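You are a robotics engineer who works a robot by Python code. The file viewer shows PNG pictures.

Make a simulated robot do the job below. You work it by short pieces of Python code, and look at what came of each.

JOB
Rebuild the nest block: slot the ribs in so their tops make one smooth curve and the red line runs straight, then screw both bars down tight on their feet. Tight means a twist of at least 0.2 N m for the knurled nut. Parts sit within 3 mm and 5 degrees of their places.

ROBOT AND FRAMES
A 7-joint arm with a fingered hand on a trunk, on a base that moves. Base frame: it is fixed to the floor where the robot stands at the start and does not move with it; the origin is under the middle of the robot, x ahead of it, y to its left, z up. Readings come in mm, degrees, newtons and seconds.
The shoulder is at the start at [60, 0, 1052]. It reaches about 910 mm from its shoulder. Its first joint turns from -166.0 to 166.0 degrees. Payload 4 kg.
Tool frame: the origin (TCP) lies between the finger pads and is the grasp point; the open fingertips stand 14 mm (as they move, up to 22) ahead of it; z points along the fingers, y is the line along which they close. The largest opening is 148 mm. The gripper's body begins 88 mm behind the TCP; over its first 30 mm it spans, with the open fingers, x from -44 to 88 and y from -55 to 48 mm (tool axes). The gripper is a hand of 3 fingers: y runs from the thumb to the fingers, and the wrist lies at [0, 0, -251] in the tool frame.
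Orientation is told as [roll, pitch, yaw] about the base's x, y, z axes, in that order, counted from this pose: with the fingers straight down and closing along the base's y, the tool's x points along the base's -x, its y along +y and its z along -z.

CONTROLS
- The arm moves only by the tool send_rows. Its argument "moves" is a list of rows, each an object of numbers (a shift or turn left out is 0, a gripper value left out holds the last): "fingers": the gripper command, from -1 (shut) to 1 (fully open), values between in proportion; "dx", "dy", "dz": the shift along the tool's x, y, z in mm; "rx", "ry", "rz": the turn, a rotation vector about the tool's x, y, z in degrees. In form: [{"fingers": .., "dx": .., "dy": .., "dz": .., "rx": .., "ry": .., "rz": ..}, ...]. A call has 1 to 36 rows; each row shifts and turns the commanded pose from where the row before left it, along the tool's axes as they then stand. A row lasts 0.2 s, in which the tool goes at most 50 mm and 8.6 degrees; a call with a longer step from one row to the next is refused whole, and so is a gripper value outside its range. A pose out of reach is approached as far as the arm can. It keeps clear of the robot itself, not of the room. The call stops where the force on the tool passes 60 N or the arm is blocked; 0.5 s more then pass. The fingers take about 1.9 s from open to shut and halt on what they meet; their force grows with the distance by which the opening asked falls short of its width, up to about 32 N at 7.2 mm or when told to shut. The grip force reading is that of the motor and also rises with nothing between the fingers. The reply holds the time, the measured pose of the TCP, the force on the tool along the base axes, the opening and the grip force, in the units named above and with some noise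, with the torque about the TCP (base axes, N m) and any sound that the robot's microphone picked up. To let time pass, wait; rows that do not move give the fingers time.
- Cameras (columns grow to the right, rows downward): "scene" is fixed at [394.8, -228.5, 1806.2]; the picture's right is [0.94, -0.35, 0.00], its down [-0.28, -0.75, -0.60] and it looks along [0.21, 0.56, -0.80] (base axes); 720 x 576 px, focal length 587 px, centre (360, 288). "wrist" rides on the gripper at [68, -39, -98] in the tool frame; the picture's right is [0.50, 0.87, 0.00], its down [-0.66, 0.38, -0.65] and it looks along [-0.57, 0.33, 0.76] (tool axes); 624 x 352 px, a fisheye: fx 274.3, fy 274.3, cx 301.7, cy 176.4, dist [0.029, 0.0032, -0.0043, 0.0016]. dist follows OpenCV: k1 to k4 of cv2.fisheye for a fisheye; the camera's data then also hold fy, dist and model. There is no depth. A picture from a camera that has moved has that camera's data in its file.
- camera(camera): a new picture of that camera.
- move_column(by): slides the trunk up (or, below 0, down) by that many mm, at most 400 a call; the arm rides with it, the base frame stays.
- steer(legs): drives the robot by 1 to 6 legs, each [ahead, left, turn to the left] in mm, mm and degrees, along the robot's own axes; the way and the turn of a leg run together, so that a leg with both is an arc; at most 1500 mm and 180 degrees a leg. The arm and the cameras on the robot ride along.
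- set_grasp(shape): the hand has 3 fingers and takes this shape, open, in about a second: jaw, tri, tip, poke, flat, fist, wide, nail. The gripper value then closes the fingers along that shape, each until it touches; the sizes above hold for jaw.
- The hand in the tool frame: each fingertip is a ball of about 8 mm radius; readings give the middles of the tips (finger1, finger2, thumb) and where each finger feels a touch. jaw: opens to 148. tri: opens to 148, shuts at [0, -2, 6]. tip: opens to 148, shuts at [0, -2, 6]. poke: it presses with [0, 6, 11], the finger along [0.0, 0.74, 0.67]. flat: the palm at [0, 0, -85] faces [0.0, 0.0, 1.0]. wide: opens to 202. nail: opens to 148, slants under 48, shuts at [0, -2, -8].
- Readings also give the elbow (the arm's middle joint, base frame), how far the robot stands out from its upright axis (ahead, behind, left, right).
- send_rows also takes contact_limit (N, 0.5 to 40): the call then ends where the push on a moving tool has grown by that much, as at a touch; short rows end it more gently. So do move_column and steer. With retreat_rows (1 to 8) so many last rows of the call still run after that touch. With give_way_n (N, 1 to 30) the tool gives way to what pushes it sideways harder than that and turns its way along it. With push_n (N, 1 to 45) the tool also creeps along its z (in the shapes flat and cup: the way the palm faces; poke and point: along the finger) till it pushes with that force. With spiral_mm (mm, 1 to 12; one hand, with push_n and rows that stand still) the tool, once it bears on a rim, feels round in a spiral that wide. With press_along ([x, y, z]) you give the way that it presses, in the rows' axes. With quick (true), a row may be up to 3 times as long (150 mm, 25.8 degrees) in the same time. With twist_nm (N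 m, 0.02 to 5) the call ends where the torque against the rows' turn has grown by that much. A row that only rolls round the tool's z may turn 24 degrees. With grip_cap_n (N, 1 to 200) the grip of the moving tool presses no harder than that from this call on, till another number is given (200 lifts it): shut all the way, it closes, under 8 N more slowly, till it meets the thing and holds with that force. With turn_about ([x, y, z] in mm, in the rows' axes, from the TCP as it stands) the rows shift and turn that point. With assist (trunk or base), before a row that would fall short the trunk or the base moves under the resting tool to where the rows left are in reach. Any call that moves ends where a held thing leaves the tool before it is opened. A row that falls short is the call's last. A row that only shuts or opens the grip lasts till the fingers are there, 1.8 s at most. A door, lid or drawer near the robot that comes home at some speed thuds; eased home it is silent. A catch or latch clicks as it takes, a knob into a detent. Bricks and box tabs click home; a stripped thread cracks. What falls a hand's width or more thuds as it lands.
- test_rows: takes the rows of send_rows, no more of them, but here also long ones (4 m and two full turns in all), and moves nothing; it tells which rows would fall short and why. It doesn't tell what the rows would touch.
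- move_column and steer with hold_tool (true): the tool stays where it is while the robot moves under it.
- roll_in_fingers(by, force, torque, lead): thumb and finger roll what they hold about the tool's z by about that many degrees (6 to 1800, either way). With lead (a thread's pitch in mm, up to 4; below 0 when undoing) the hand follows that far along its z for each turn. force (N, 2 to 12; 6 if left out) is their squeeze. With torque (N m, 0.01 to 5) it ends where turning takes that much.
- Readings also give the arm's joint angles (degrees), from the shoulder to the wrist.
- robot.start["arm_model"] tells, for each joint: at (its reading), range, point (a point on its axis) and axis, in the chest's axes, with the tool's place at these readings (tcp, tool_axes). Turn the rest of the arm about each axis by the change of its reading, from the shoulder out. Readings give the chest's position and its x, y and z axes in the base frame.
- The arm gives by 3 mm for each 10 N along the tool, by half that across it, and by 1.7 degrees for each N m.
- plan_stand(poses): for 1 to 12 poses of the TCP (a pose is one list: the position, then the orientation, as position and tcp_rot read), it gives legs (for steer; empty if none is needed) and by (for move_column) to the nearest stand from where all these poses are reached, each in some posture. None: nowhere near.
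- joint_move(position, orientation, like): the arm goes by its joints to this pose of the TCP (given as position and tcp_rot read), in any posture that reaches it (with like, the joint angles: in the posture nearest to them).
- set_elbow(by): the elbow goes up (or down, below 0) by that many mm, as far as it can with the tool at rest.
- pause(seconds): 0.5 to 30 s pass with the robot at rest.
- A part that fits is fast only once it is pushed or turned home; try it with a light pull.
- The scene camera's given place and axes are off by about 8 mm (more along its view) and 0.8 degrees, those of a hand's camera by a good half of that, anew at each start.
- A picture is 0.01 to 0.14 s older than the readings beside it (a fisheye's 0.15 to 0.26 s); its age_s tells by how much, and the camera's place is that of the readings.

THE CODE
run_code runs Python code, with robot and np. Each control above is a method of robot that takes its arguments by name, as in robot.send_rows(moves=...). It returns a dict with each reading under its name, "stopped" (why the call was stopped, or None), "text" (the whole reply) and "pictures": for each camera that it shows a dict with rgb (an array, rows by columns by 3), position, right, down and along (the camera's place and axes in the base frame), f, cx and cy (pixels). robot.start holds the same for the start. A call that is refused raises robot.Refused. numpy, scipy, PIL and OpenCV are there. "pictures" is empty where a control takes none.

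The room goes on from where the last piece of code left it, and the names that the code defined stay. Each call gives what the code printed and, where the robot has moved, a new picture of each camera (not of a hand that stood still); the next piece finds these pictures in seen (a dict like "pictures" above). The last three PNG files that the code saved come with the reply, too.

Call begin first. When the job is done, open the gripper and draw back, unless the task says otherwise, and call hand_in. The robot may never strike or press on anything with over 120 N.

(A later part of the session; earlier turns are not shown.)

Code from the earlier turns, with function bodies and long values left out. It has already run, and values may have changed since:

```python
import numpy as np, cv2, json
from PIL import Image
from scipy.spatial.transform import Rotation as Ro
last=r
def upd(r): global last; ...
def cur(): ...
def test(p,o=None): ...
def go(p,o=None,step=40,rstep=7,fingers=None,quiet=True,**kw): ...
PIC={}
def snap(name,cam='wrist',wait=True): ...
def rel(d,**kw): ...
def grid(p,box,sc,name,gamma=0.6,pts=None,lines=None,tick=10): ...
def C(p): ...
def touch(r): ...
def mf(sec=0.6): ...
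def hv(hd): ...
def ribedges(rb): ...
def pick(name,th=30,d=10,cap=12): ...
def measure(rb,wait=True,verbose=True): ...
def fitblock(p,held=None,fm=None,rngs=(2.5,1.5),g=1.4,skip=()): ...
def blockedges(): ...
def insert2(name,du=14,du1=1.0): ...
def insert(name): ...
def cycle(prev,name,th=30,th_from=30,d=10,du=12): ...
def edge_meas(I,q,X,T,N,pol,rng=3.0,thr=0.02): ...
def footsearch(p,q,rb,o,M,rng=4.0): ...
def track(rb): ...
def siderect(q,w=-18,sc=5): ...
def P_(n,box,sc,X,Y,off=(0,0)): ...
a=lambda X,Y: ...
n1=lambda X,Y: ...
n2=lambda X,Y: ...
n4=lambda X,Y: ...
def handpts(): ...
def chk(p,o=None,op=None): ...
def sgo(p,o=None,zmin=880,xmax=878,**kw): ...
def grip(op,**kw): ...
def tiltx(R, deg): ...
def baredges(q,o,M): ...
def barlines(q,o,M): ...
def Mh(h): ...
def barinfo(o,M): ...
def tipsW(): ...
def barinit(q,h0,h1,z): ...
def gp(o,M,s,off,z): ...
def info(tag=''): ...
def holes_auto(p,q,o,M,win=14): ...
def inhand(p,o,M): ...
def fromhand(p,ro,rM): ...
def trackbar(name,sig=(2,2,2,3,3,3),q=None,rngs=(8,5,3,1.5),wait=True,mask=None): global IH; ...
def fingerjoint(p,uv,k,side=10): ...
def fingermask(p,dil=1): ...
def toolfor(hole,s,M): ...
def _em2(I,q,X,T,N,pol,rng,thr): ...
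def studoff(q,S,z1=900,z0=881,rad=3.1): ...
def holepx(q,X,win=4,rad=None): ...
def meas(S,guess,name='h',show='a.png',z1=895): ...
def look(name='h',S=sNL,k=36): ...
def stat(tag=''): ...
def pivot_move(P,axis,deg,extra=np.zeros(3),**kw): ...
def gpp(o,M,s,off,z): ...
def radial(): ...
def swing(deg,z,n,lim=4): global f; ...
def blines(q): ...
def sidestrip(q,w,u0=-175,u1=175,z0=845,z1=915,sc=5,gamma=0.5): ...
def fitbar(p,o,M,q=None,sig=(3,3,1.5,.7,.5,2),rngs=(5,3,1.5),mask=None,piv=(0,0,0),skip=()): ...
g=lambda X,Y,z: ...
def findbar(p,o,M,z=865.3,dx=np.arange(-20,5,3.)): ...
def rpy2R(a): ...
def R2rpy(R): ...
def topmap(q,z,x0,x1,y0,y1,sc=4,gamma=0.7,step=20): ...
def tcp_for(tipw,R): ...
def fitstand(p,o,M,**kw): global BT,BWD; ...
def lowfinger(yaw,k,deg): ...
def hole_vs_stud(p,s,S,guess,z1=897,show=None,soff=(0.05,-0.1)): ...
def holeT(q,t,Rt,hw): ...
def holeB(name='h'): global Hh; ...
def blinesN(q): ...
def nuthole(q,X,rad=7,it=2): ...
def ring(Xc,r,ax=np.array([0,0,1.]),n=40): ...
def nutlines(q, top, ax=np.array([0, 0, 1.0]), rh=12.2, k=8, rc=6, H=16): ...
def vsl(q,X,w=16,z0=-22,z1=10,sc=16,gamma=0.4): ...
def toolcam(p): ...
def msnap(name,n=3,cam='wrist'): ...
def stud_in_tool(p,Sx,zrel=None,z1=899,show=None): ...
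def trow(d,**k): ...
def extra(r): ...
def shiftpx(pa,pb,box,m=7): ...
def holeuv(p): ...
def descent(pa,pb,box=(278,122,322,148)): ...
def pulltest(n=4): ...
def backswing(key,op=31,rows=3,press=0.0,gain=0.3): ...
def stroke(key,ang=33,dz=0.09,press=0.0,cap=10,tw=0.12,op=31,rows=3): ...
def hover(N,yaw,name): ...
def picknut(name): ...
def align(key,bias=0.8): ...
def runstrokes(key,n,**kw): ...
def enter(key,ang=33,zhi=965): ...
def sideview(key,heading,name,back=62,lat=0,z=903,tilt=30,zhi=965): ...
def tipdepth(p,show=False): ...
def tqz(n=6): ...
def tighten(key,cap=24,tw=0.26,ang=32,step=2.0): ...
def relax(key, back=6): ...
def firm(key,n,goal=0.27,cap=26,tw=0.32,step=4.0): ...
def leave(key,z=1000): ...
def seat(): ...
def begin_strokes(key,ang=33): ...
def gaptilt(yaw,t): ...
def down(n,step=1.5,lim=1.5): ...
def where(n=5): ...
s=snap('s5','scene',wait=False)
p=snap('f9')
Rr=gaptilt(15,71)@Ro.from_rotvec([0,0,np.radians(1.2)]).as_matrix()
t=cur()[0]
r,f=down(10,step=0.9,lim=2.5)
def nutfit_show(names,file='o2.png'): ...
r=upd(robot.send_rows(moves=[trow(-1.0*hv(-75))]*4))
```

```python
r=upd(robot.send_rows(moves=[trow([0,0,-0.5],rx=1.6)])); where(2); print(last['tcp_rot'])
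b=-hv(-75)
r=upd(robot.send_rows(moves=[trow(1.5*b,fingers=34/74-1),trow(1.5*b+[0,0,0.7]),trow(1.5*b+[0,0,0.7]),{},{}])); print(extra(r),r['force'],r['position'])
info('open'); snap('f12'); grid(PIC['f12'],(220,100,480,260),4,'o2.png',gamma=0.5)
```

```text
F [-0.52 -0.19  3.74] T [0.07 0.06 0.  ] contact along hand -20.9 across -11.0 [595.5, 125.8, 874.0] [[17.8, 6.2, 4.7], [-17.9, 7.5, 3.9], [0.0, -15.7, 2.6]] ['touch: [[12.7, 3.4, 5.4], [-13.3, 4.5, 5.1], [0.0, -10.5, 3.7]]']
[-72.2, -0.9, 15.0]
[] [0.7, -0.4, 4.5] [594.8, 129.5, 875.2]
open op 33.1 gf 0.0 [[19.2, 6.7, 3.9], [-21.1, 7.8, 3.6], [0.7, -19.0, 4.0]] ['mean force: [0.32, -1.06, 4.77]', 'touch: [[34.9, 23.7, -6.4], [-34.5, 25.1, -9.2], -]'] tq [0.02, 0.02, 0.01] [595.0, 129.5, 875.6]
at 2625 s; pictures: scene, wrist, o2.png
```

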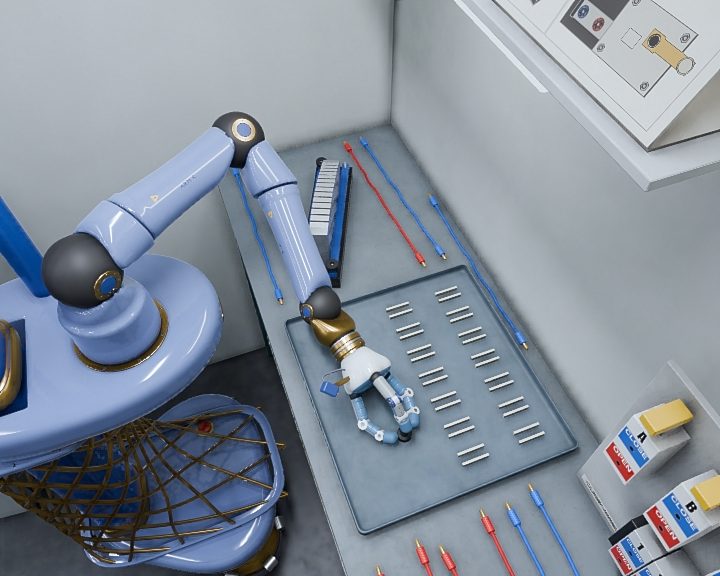

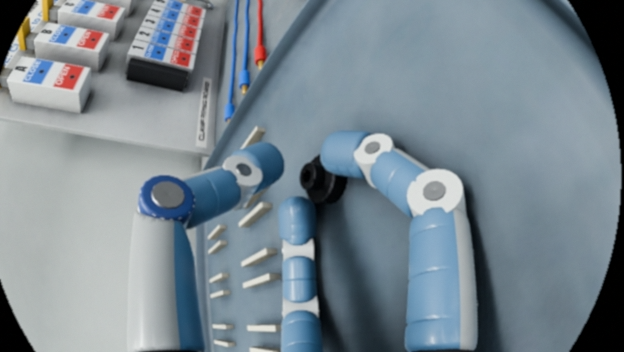

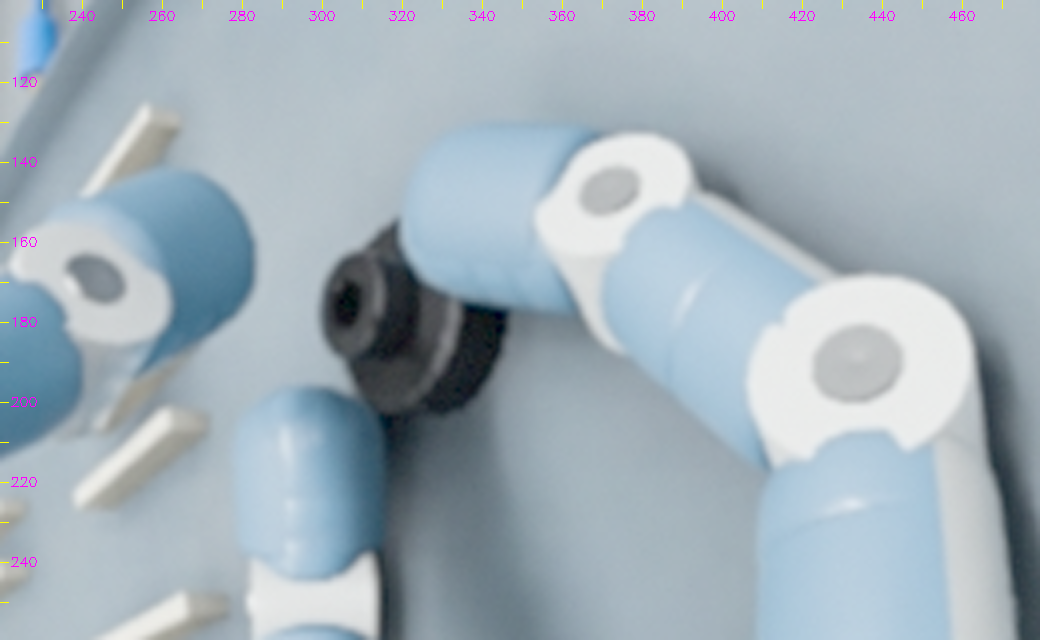

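```python
t,Rc=cur(); b=-hv(-75)
go(t+[0,0,5]+4*b,Rc,step=3); go(t+[0,0,32]+10*b,Rc,step=10)
t=cur()[0]
for tl in (50,25,0):
    r=go([t[0],t[1],910],gaptilt(15 if tl else 0,tl),step=20,rstep=5)
    print(tl,r['stopped'],r['position'],r['joint angles'],r['elbow'])
grip(60); sgo([596,100,905],[0,0,0],zmin=880)
p=snap('g0'); q=C(p)
Image.fromarray(np.hstack([topmap(q,863,540,660,60,180,sc=6,gamma=0.6,step=10)])).save('o1.png')
```

```text
50 None [592.4, 140.0, 909.9] [-30.3, 55.2, -57.2, 125.2, 46.3, -4.4, -154.9] [456.1, 554.1, 1288.3]
go [592.7 139.6 910. ] err [ 0.4 -2.6  0.2] 0.33
25 None [593.1, 137.0, 910.2] [-7.6, 39.6, -44.1, 113.9, 22.7, 19.4, -150.4] [430.2, 440.5, 1355.2]
go [592.7 139.6 910. ] err [-1.6  1.9 -0.6] 0.42
0 None [591.1, 141.5, 909.4] [10.7, 43.2, -36.2, 95.8, 31.3, 51.3, -149.9] [436.5, 367.8, 1340.0]
go [596. 100. 905.] err [-1.   2.6  1.1] 0.57
at 2634 s; pictures: scene, wrist, o1.png
```

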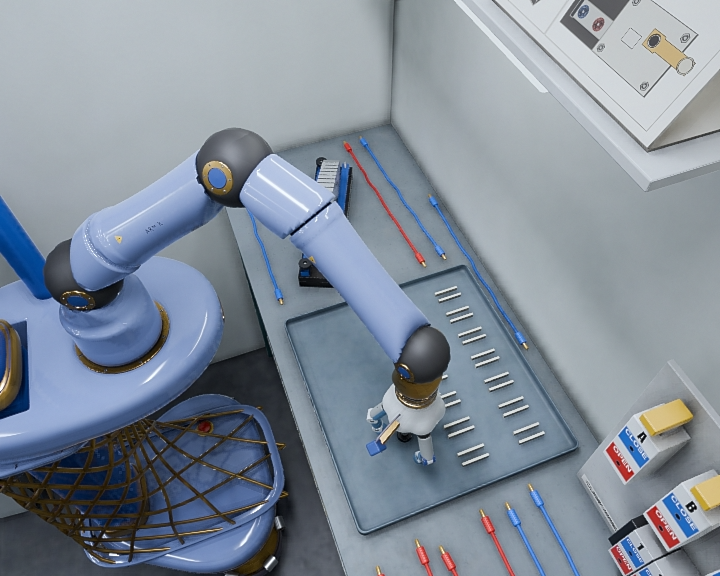

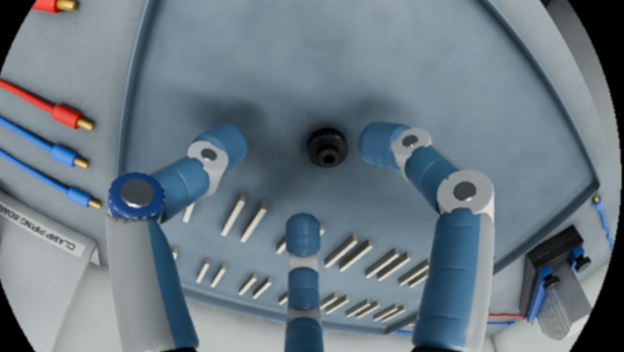

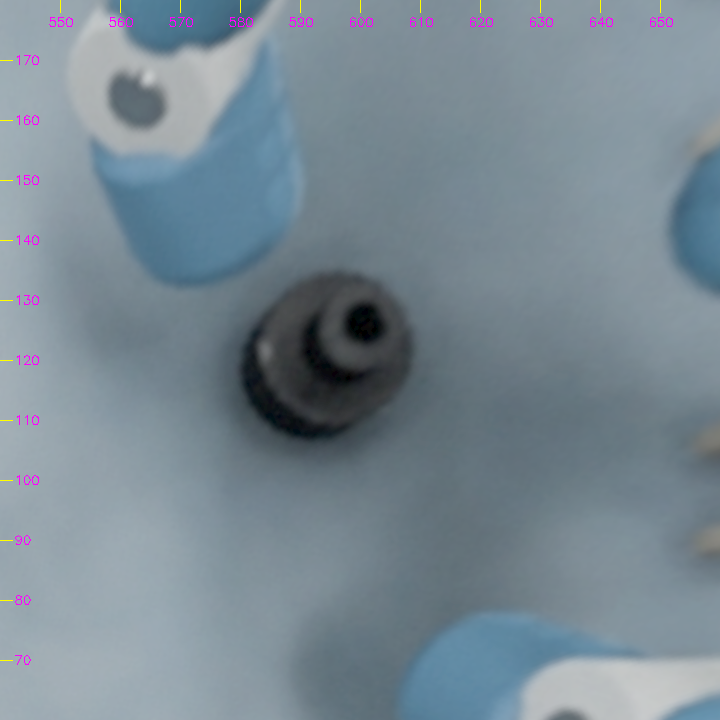

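```python
sgo([585,20,915],[0,0,-30],zmin=885)
p=snap('g1'); q=C(p); print(q['position'])
a=topmap(q,870,520,640,-60,50,sc=6,gamma=0.8,step=10)
sgo([585,-5,915],[0,0,-110],zmin=885)
p=snap('g2'); q=C(p); print(q['position'])
b_=topmap(q,870,520,640,-60,50,sc=6,gamma=0.8,step=10)
Image.fromarray(np.hstack([a,b_])).save('o1.png')
```

```text
[ 495.85   21.26 1010.15]
go [585.  -5. 915.] err [ 2.9 -0.4  0.9] 0.42
[ 571.03   81.35 1013.14]
at 2639 s; pictures: scene, wrist, o1.png
```

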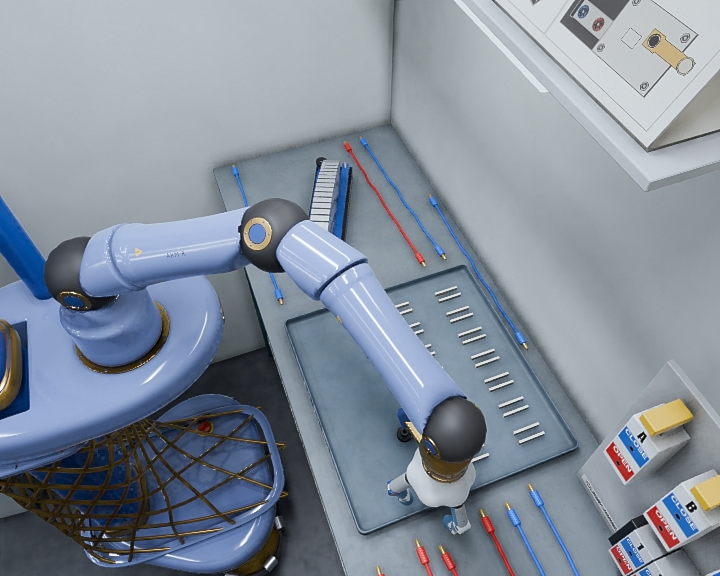

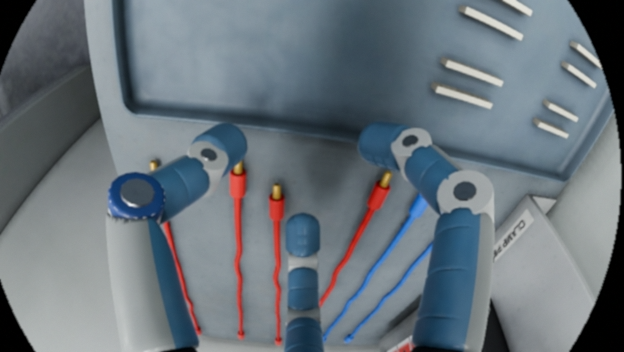

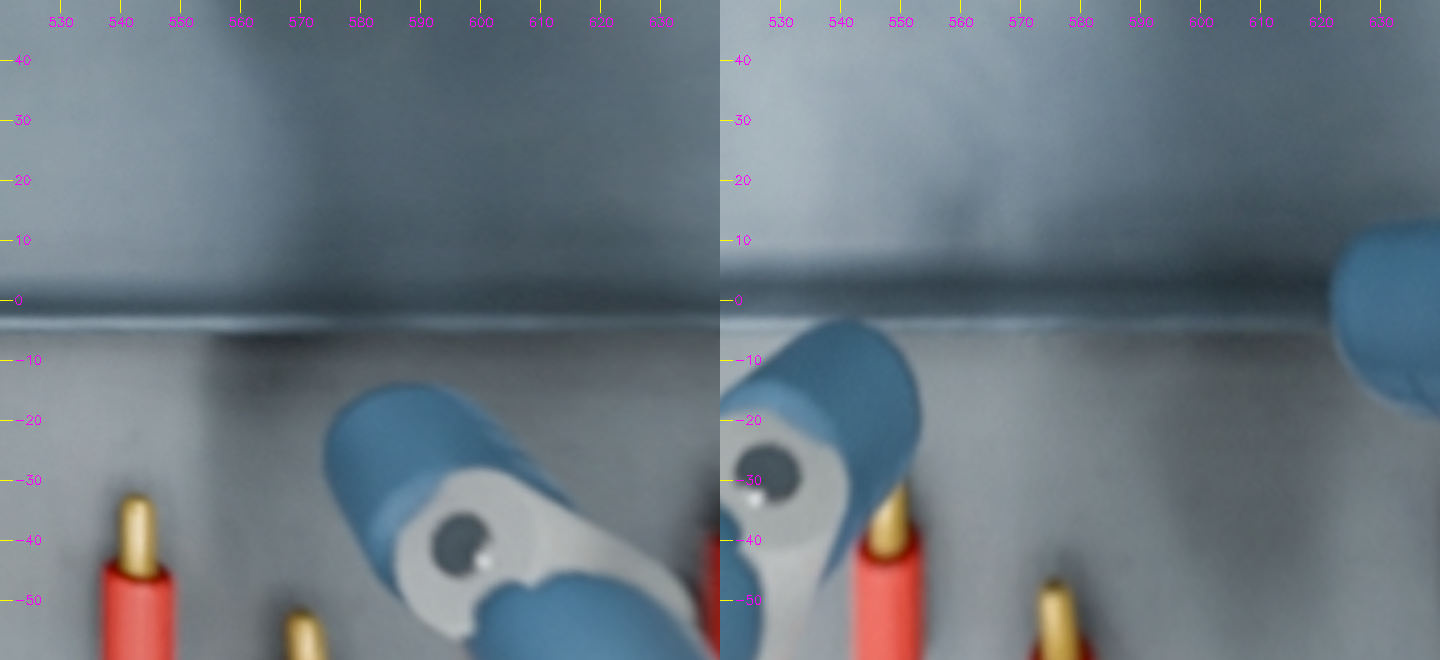

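```python
Rp=rpy2R([0,0,0]); NF=np.array([596.3,122.2])
sgo([590,80,915],[0,0,-55],zmin=885); grip(37); sgo([NF[0],NF[1]-9.5,895],Rp,zmin=875)
go([NF[0],NF[1]-9.5,884],Rp,step=6)
for i in range(2):
    p=snap('g3'); tc=toolcam(p); t,Rc=cur(); zt=t[2]-869
    h=nuthole(tc,(0,9.5,zt),rad=5.5,it=5); print('collar hole, tool',h,t)
    e=Rc@np.r_[h[:2]-np.array([-0.8,10.0]),0]; print(e)
    if np.linalg.norm(e)<1.1: break
    rel(e*0.8)
r=upd(robot.send_rows(moves=[dict(dz=1.5)]*13,contact_limit=2)); print(r['stopped'] is not None,r['position'],r['force'],touch(r))
f=stat('floor')
if f[2]<0.7: rel([0,0,-0.7])
r=grip(24,grip_cap_n=8); info('24')
pa=snap('g4')
r=upd(robot.send_rows(moves=[dict(dz=-3)]*4)); info('lift'); pb=snap('g5',wait=False)
nutfit_show(['g3','g4','g5'])
```

```text
go [590.  80. 915.] err [-1.5  0.4 -2.1] 0.42
collar hole, tool [-1.9  10.15 14.8 ] [595.  113.5 883.8]
[ 1.1   0.15 -0.  ]
collar hole, tool [-0.63  9.57 14.5 ] [595.8 113.7 883.5]
[-0.17 -0.43  0.  ]
True [596.0, 114.4, 868.3] [0.4, 0.4, 1.0] ['touch: [-, [-22.2, 11.1, 15.4], -]']
floor F [-0.09  0.13  1.28] tq [0.02, -0.01, -0.01] [596.7, 114.3, 869.1] gf 0.1
24 op 26.9 gf 7.8 [[18.0, 8.0, 5.1], [-17.4, 7.9, 3.7], [0.8, -16.1, 4.2]] ['mean force: [0.14, -0.22, -0.08]', 'touch: [[11.6, 7.6, 5.7], [-12.1, 6.5, 5.1], [-1.2, -9.3, 5.1]]'] tq [0.03, 0.0, 0.01] [596.1, 114.5, 869.0]
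lift op 25.7 gf 7.7 [[18.3, 9.4, 4.8], [-16.3, 8.0, 4.6], [0.8, -16.1, 4.2]] ['mean force: [-0.26, -0.12, -0.23]', 'touch: [[11.2, 7.5, 5.8], [-12.0, 6.3, 4.7], [-1.7, -9.7, 5.7]]'] tq [0.01, 0.01, 0.01] [596.1, 111.5, 879.6]
at 2655 s; pictures: scene, wrist, o2.png
```

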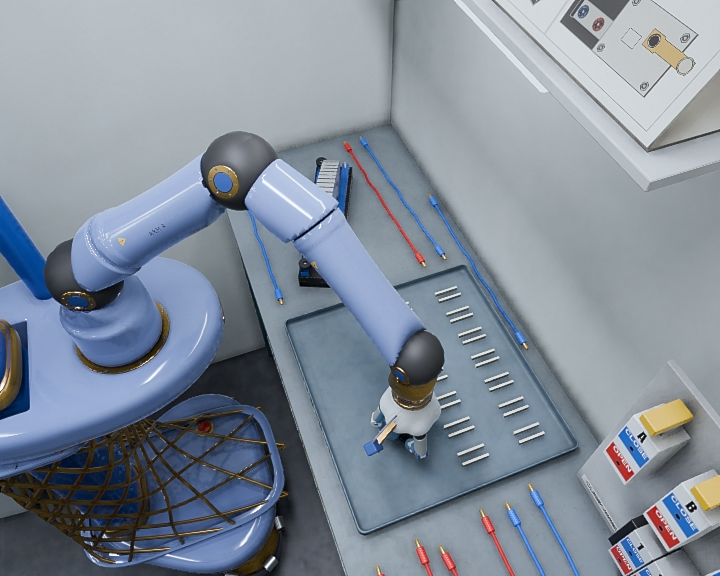

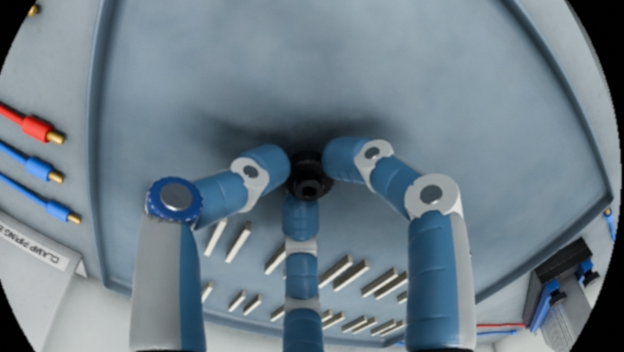

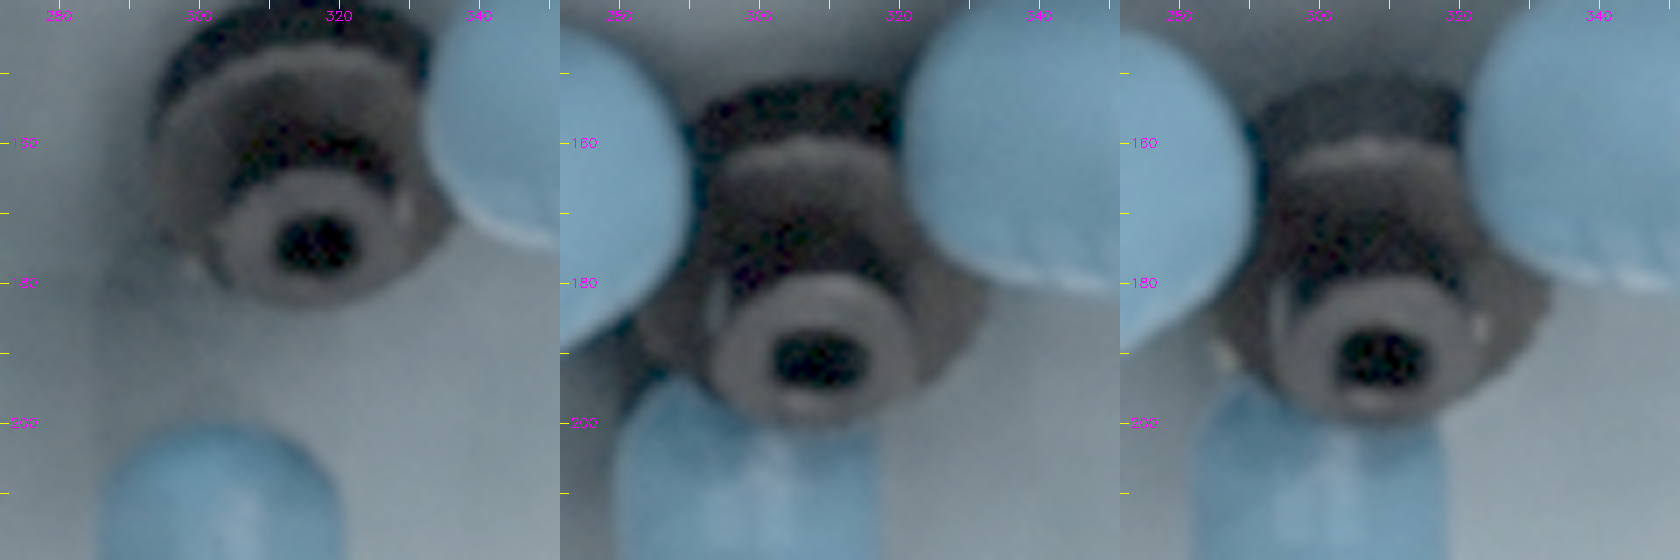

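```python
P0=np.array([582,38,888.]); go(P0,Rp,step=15)
print(test(P0,gaptilt(0,68)))
for tl in (30,52,68):
    r=go(P0,gaptilt(0,tl),step=20,rstep=5,contact_limit=4)
    print(tl,r['stopped'],r['position'],r['joint angles'],r['elbow'],touch(r))
    if r['stopped']: break
if not r['stopped']:
    r=go([582,22,882],gaptilt(0,68),step=4,contact_limit=2)
    r,f=down(12,step=1.0,lim=1.5)
    rel([0,0,0.6+0.4*max(f[2],0)]); stat('clear')
    p=snap('g6'); grid(p,(200,100,460,260),4,'o2.png',gamma=0.5)
```

```text
STOPPED: stopped in row 4: the held thing left the tool; the commanded pose is now the measured one
every row is in reach
fingertips at the last pose, as now bent (base frame): [[564.0, 35.0, 877.0], [598.0, 35.0, 877.0], [581.0, 24.0, 904.0]]
30 None [580.6, 36.3, 888.4] [2.1, 51.8, -45.8, 101.2, 23.3, 22.3, -140.0] [471.0, 398.2, 1302.0] []
52 None [584.1, 38.8, 888.4] [-18.0, 69.4, -60.5, 109.2, 25.8, 7.6, -123.5] [510.7, 501.8, 1212.3] []
go [582.  38. 888.] err [-2.7  0.   0. ] 0.41
68 None [579.3, 38.0, 888.0] [-28.8, 91.0, -69.1, 109.6, 31.6, 7.6, -111.1] [505.6, 563.9, 1090.5] []
down True [582.6, 21.8, 875.2] F [-0.14  0.01  0.73] tq [0.02, -0.05, -0.02] ['touch: [-, [-32.4, 25.6, -6.0], -]'] [509.3, 549.9, 1079.6]
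clear F [-0.07 -0.03  0.11] tq [-0.01, 0.03, 0.01] [584.6, 22.2, 877.8] gf 0.1
at 2668 s; pictures: scene, wrist, o2.png
```

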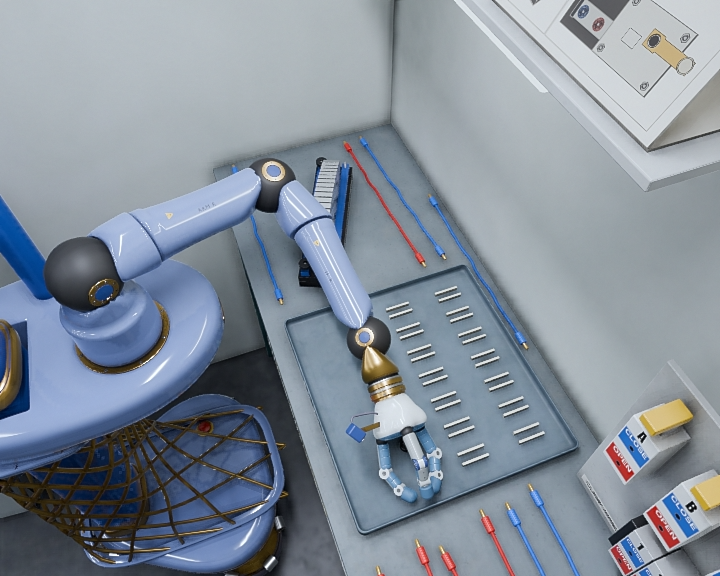

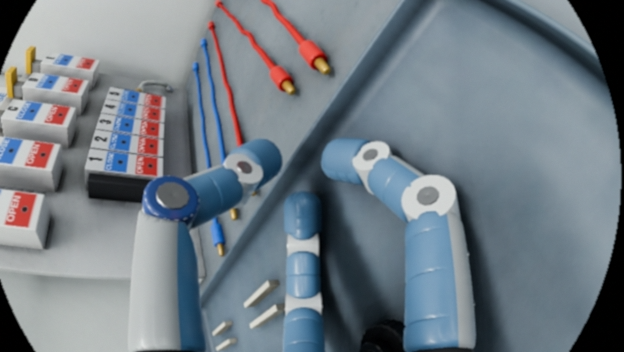

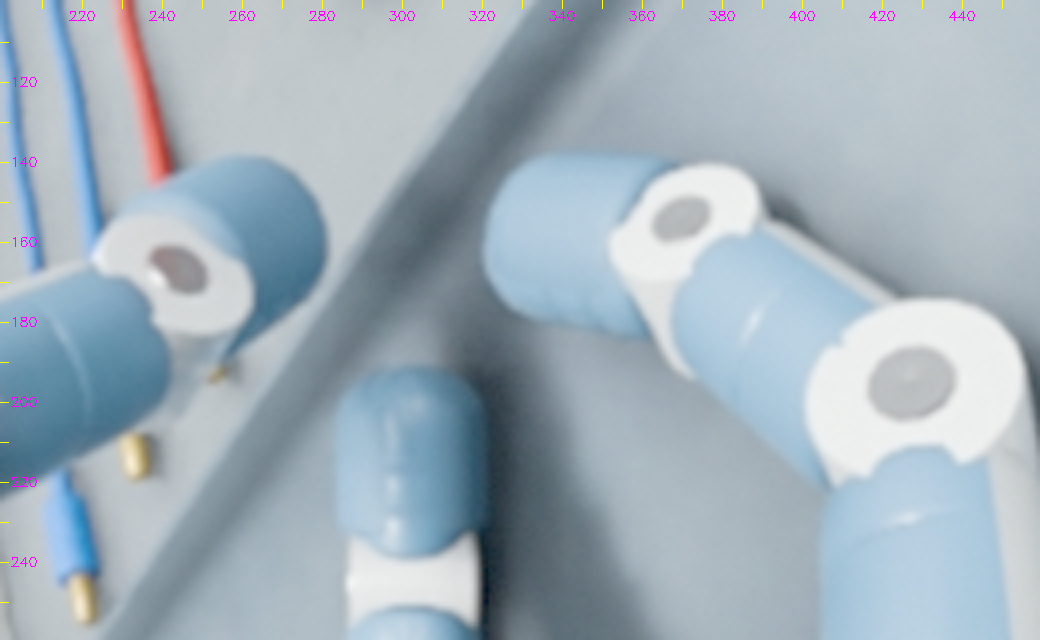

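```python
t,Rc=cur(); r=go(t+[0,0,35],Rc,step=8,contact_limit=3)
for tl in (45,20,0):
    r=go([584,40,915],gaptilt(0,tl),step=20,rstep=5)
grip(60); sgo([590,55,912],[0,0,0],zmin=885)
p=snap('g7'); q=C(p)
Image.fromarray(np.hstack([topmap(q,863,530,650,20,140,sc=6,gamma=0.6,step=10)])).save('o1.png')
```

```text
go [584.5  22.2 912.8] err [-2.2 -2.1 -2. ] 0.1
at 2676 s; pictures: scene, wrist, o1.png
```

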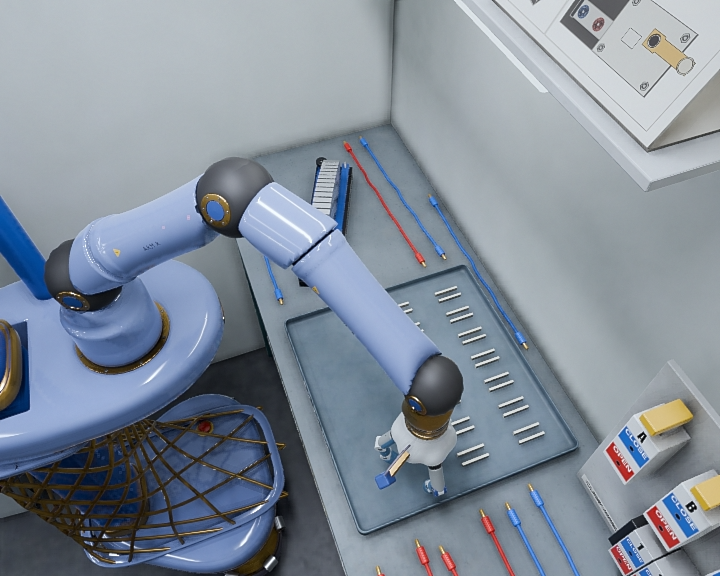

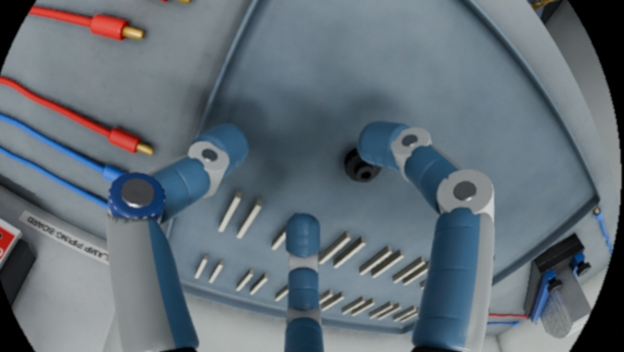

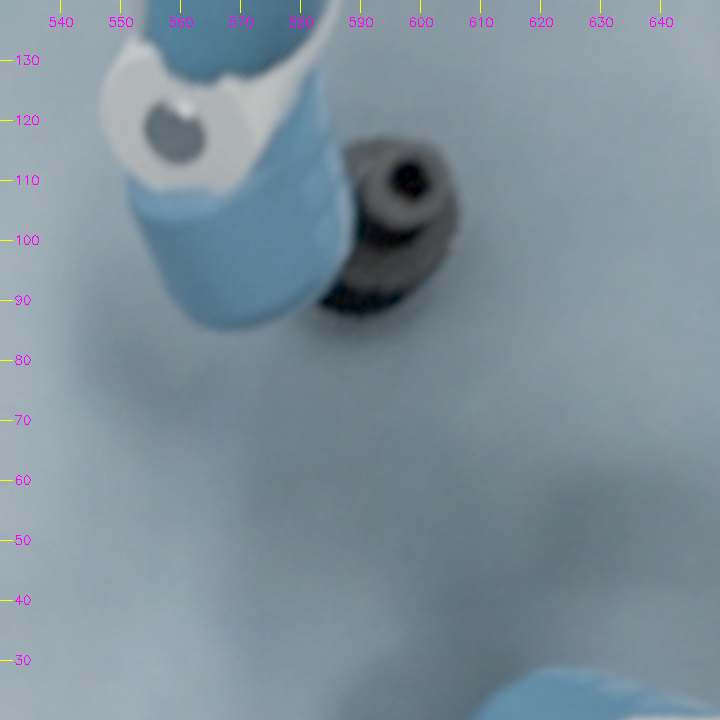

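```python
def grabflipped(NF,off=9.0,press=3.5,name='g8'):
    grip(37); sgo([NF[0],NF[1]-off,897],Rp,zmin=875); go([NF[0],NF[1]-off,884],Rp,step=6)
    for i in range(3):
        p=snap(name); tc=toolcam(p); t,Rc=cur(); zt=t[2]-869
        h=nuthole(tc,(0,off,zt),rad=5.5,it=5); print('collar hole, tool',h,t)
        e=Rc@np.r_[h[:2]-np.array([-0.8,off+0.5]),0]
        if np.linalg.norm(e)<1.1: break
        rel(e*0.8)
    r=upd(robot.send_rows(moves=[dict(dz=1.5)]*13,contact_limit=2)); print(r['stopped'] is not None,r['position'],r['force'],touch(r))
    for i in range(4):
        f=mf(0.6)
        if f[2]>press-0.8: break
        rel([0,0,-min(0.9,0.35*(press-f[2]))])
    print('press',f,last['position'],touch(last))
    r=grip(23,grip_cap_n=7); info('closed'); f=mf(0.5)
    return snap(name+'h')
grabflipped((594,104.5))
nutfit_show(['f3','g4','g8h'])
```

```text
collar hole, tool [-0.76  8.95 15.2 ] [592.6  97.4 884.2]
True [593.0, 96.1, 869.3] [0.1, 0.4, 1.2] ['touch: [-, -, [0.8, -28.8, 15.5]]']
press [-0.54 -1.04  3.14] [593.1, 96.6, 869.2] ['mean force: [-0.54, -1.04, 3.14]', 'touch: [[23.4, 11.1, 14.4], -, [1.2, -29.4, 15.6]]']
closed op 27.5 gf 7.2 [[18.5, 7.7, 4.3], [-17.3, 7.9, 5.3], [0.1, -17.2, 3.6]] ['mean force: [-0.29, 0.07, -0.2]', 'touch: [[12.4, 6.9, 4.2], [-11.9, 7.1, 5.5], [0.7, -10.7, 3.5]]'] tq [0.02, 0.01, 0.01] [592.9, 97.2, 867.5]
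at 2688 s; pictures: scene, wrist, o2.png
```

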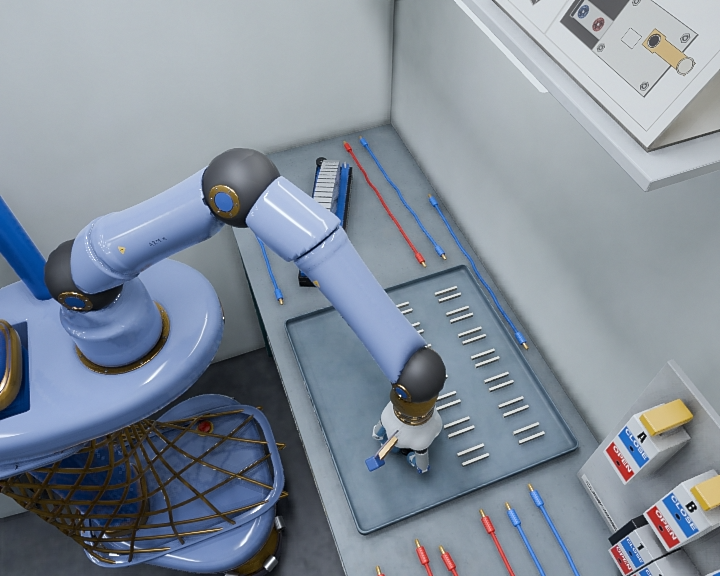

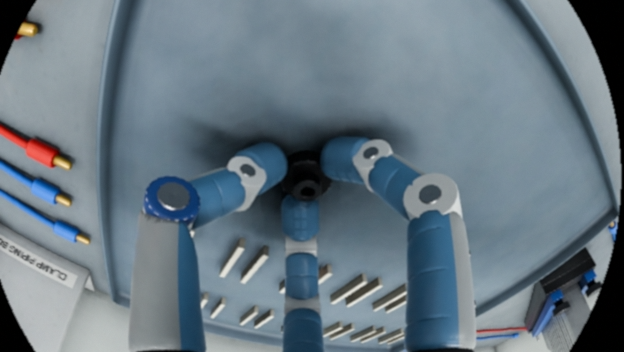

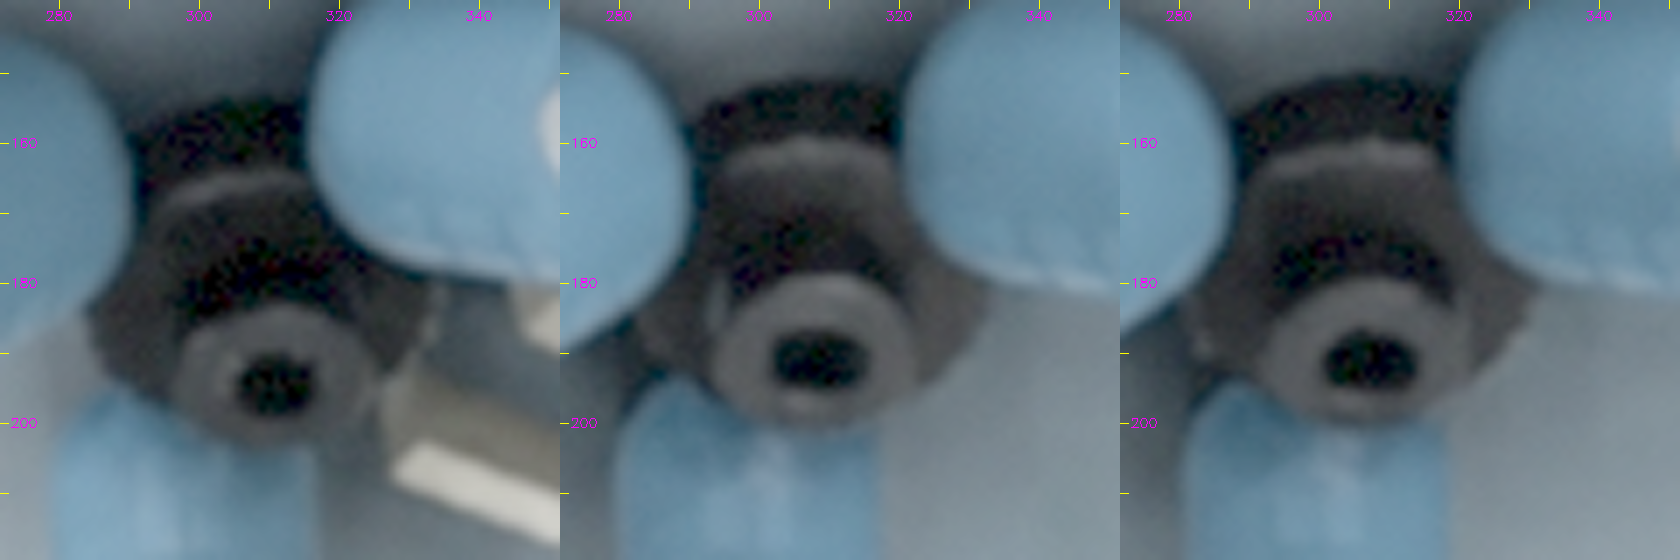

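```python
for i in range(6):
    rel([0,0,-0.7]); f=mf(0.6); print(f,last['position'],last['opening'],last['fingertips'],touch(last)[1:])
    if f[2]>6: break
snap('g9')
rel([0,0,0.35*f[2]]); info('relieved'); snap('g10')
nutfit_show(['g8h','g9','g10'])
```

```text
[ 0.14 -0.2   2.88] [593.0, 97.0, 867.5] 26.8 [[17.5, 9.3, 4.2], [-17.3, 7.9, 5.3], [-0.4, -17.5, 4.3]] ['touch: [[12.3, 7.5, 6.6], [-11.7, 8.8, 7.1], [0.4, -11.4, 4.1]]']
[-0.39 -0.31  2.78] [593.3, 97.7, 867.3] 27.4 [[18.2, 7.7, 4.0], [-17.6, 8.7, 3.7], [0.4, -17.0, 4.0]] ['touch: [[12.6, 7.3, 6.5], [-11.3, 8.0, 5.6], [0.5, -13.2, 6.0]]']
[-0.01  0.68  5.72] [593.0, 97.2, 867.2] 27.4 [[17.1, 8.8, 4.2], [-17.6, 8.7, 3.7], [0.4, -17.0, 4.0]] ['touch: [[12.1, 8.2, 8.3], [-12.1, 7.4, 6.0], [1.6, -12.0, 5.6]]']
[-1.58  1.33  5.6 ] [593.2, 97.0, 867.2] 27.2 [[17.7, 9.3, 5.4], [-17.6, 8.7, 3.7], [0.4, -17.0, 4.0]] ['touch: [[12.8, 7.6, 7.7], [-12.1, 8.6, 6.3], [1.3, -12.1, 5.3]]']
[-2.27  1.3   8.55] [593.3, 97.0, 867.1] 27.6 [[17.3, 8.7, 3.7], [-17.6, 8.7, 3.7], [0.4, -17.0, 4.0]] ['touch: [[13.5, 8.3, 7.2], [-13.5, 7.8, 8.1], [0.8, -12.7, 6.5]]']
relieved op 27.3 gf 7.4 [[17.0, 8.8, 5.0], [-17.4, 8.9, 4.5], [0.4, -17.0, 4.0]] ['mean force: [-0.52, 0.27, 1.84]', 'touch: [[12.6, 6.9, 5.4], [-12.1, 8.2, 6.7], [1.0, -10.9, 3.8]]'] tq [0.01, -0.03, -0.02] [592.3, 96.8, 868.6]
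at 2696 s; pictures: scene, wrist, o2.png
```

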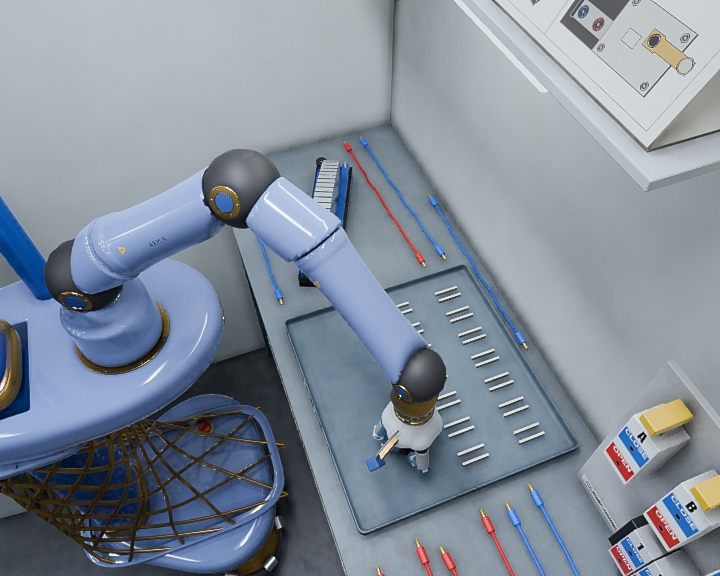

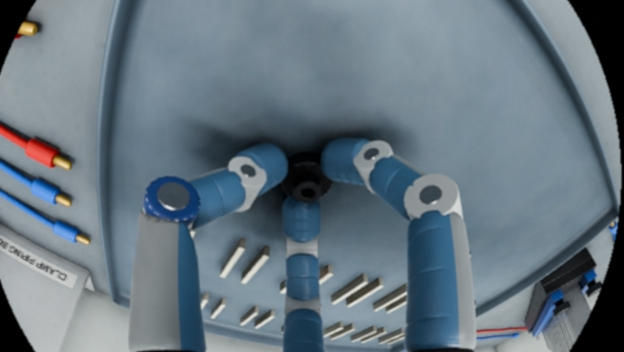

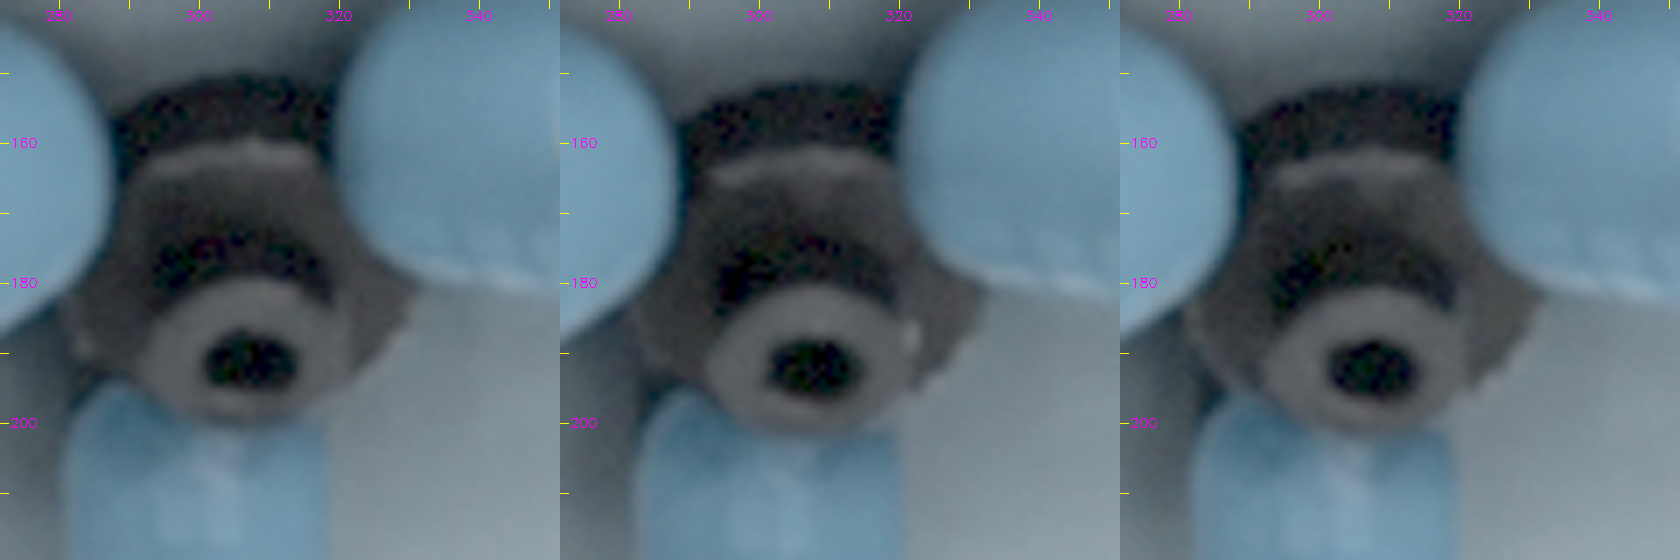

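```python
upd(robot.send_rows(moves=[dict(fingers=-1)],grip_cap_n=7)); info('shut')
def G(*a,**k):
    r=go(*a,**k)
    if r['stopped']: raise Exception(r['stopped'])
    return r
t=cur()[0]; G(t+[0,0,6],Rp,step=3); info('lift'); snap('g11',wait=False)
G([583,42,876],Rp,step=12); info('there'); snap('g12',wait=False)
nutfit_show(['g10','g11','g12'])
```

```text
shut op 26.7 gf 7.3 [[17.6, 9.3, 4.1], [-17.3, 8.8, 4.8], [0.4, -16.8, 4.2]] ['mean force: [0.14, 0.61, 2.42]', 'touch: [[12.2, 7.2, 3.7], [-11.7, 7.8, 6.8], [1.9, -11.0, 3.5]]'] tq [0.02, -0.04, 0.01] [592.4, 96.9, 868.7]
lift op 26.5 gf 7.1 [[17.6, 9.3, 4.1], [-17.3, 8.8, 4.8], [0.4, -16.8, 4.2]] ['mean force: [0.14, -0.22, -0.34]', 'touch: [[12.1, 6.2, 3.9], [-11.6, 7.8, 5.5], [0.7, -11.0, 4.3]]'] tq [0.02, -0.01, 0.02] [592.1, 97.4, 873.0]
there op 27.6 gf 7.4 [[17.6, 9.3, 4.1], [-17.3, 8.2, 4.0], [0.1, -17.7, 3.3]] ['mean force: [-0.03, -0.16, 0.01]', 'touch: [[12.3, 7.1, 5.2], [-10.9, 7.3, 4.7], [0.9, -11.0, 3.4]]'] tq [0.03, 0.01, 0.0] [584.3, 42.5, 877.3]
at 2701 s; pictures: scene, wrist, o2.png
```

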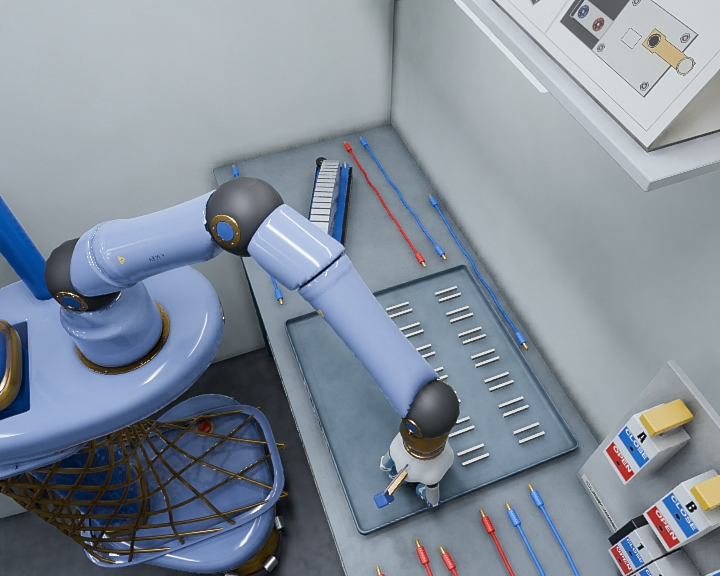

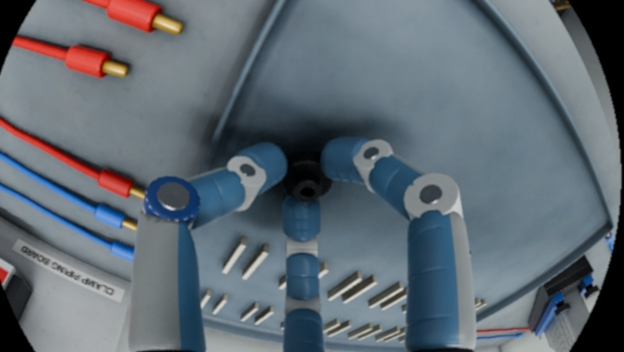

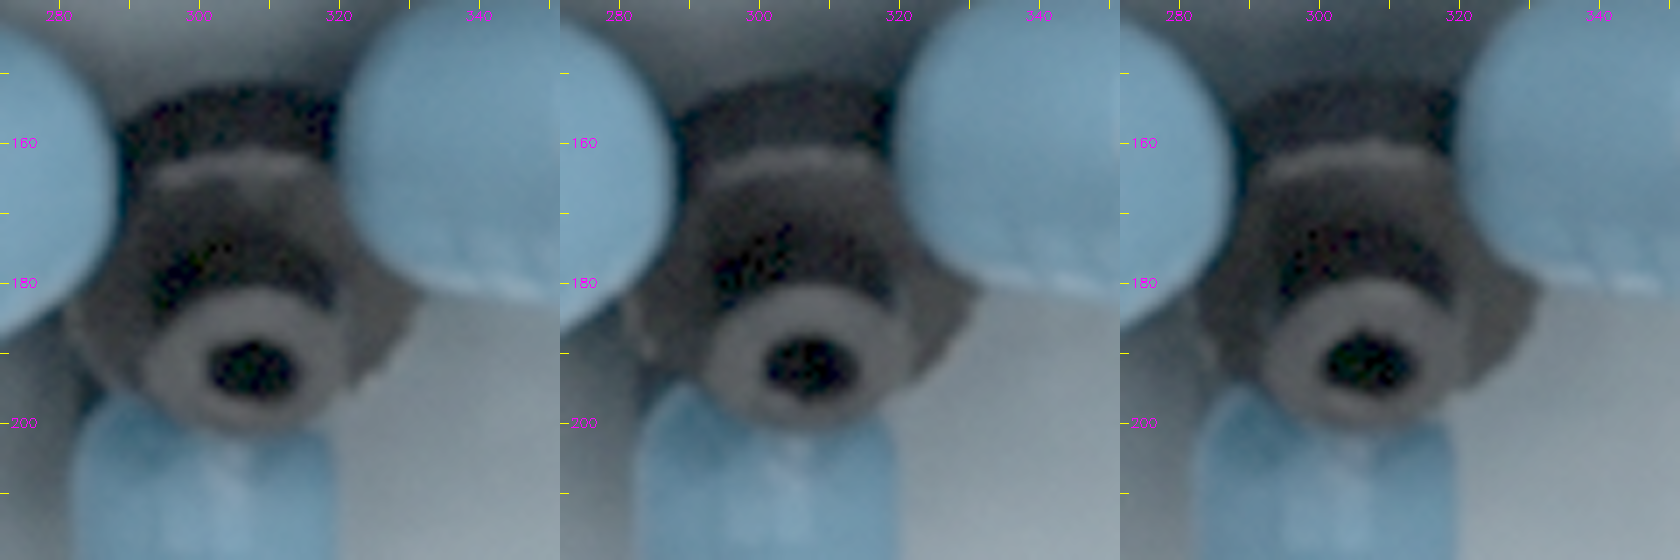

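```python
for tl,P in ((30,[583,38,882]),(52,[583,30,883]),(68,[583,23,883])):
    r=G(P,gaptilt(0,tl),step=20,rstep=5)
    print(tl,r['position'],r['elbow'],r['opening'],touch(r))
r,f=down(12,step=1.0,lim=1.5)
rel([0,0,0.5+0.4*max(f[2],0)]); stat('clear')
r=upd(robot.send_rows(moves=[trow([0,-1,0])]*14,contact_limit=1.2)); print(r['stopped'],r['position'],r['force']); stat('rim'); print(touch(last))
p=snap('g13'); grid(p,(200,100,460,260),4,'o2.png',gamma=0.5)
s=snap('s6','scene',wait=False); grid(s,(375,455,465,535),8,'o1.png',gamma=0.7)
```

```text
go [583.  38. 882.] err [ 1.3 -2.8 -1.4] 0.22
30 [584.3, 35.2, 880.6] [473.3, 392.9, 1298.6] 27.6 ['touch: [[12.1, 6.3, 5.1], [-11.0, 7.1, 4.8], [1.2, -10.3, 4.2]]']
go [583.  30. 883.] err [-2.7  1.6 -0.5] 0.54
52 [580.3, 31.6, 882.5] [512.3, 494.9, 1214.6] 27.6 ['touch: [[12.4, 6.1, 5.2], [-10.7, 7.1, 3.7], [1.0, -11.0, 4.9]]']
68 [584.0, 22.4, 885.0] [510.1, 550.8, 1088.9] 27.0 ['touch: [[11.3, 7.0, 5.0], [-11.4, 7.1, 4.9], [0.4, -11.3, 5.2]]']
down True [585.9, 23.6, 876.3] F [ 0.17 -0.27  0.66] tq [0.05, 0.0, 0.0] ['touch: [[11.9, 7.2, 5.3], [-11.3, 7.2, 5.2], [1.9, -10.4, 5.1]]'] [508.9, 553.1, 1079.6]
clear F [ 0.08 -0.01  0.17] tq [0.02, 0.0, 0.02] [584.0, 22.6, 876.2] gf 7.1
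stopped in row 7: the held thing left the tool; the commanded pose is now the measured one [583.9, 17.2, 878.6] [0.3, 3.8, 0.0]
rim F [0.1  2.97 0.27] tq [0.03, -0.02, -0.04] [583.9, 17.5, 878.7] gf 5.2
['mean force: [0.1, 2.97, 0.27]', 'touch: [[5.9, 3.9, 6.2], [-4.5, 3.8, 6.2], [0.2, -6.2, 6.0]]']
at 2714 s; pictures: scene, wrist, o2.png, o1.png
```

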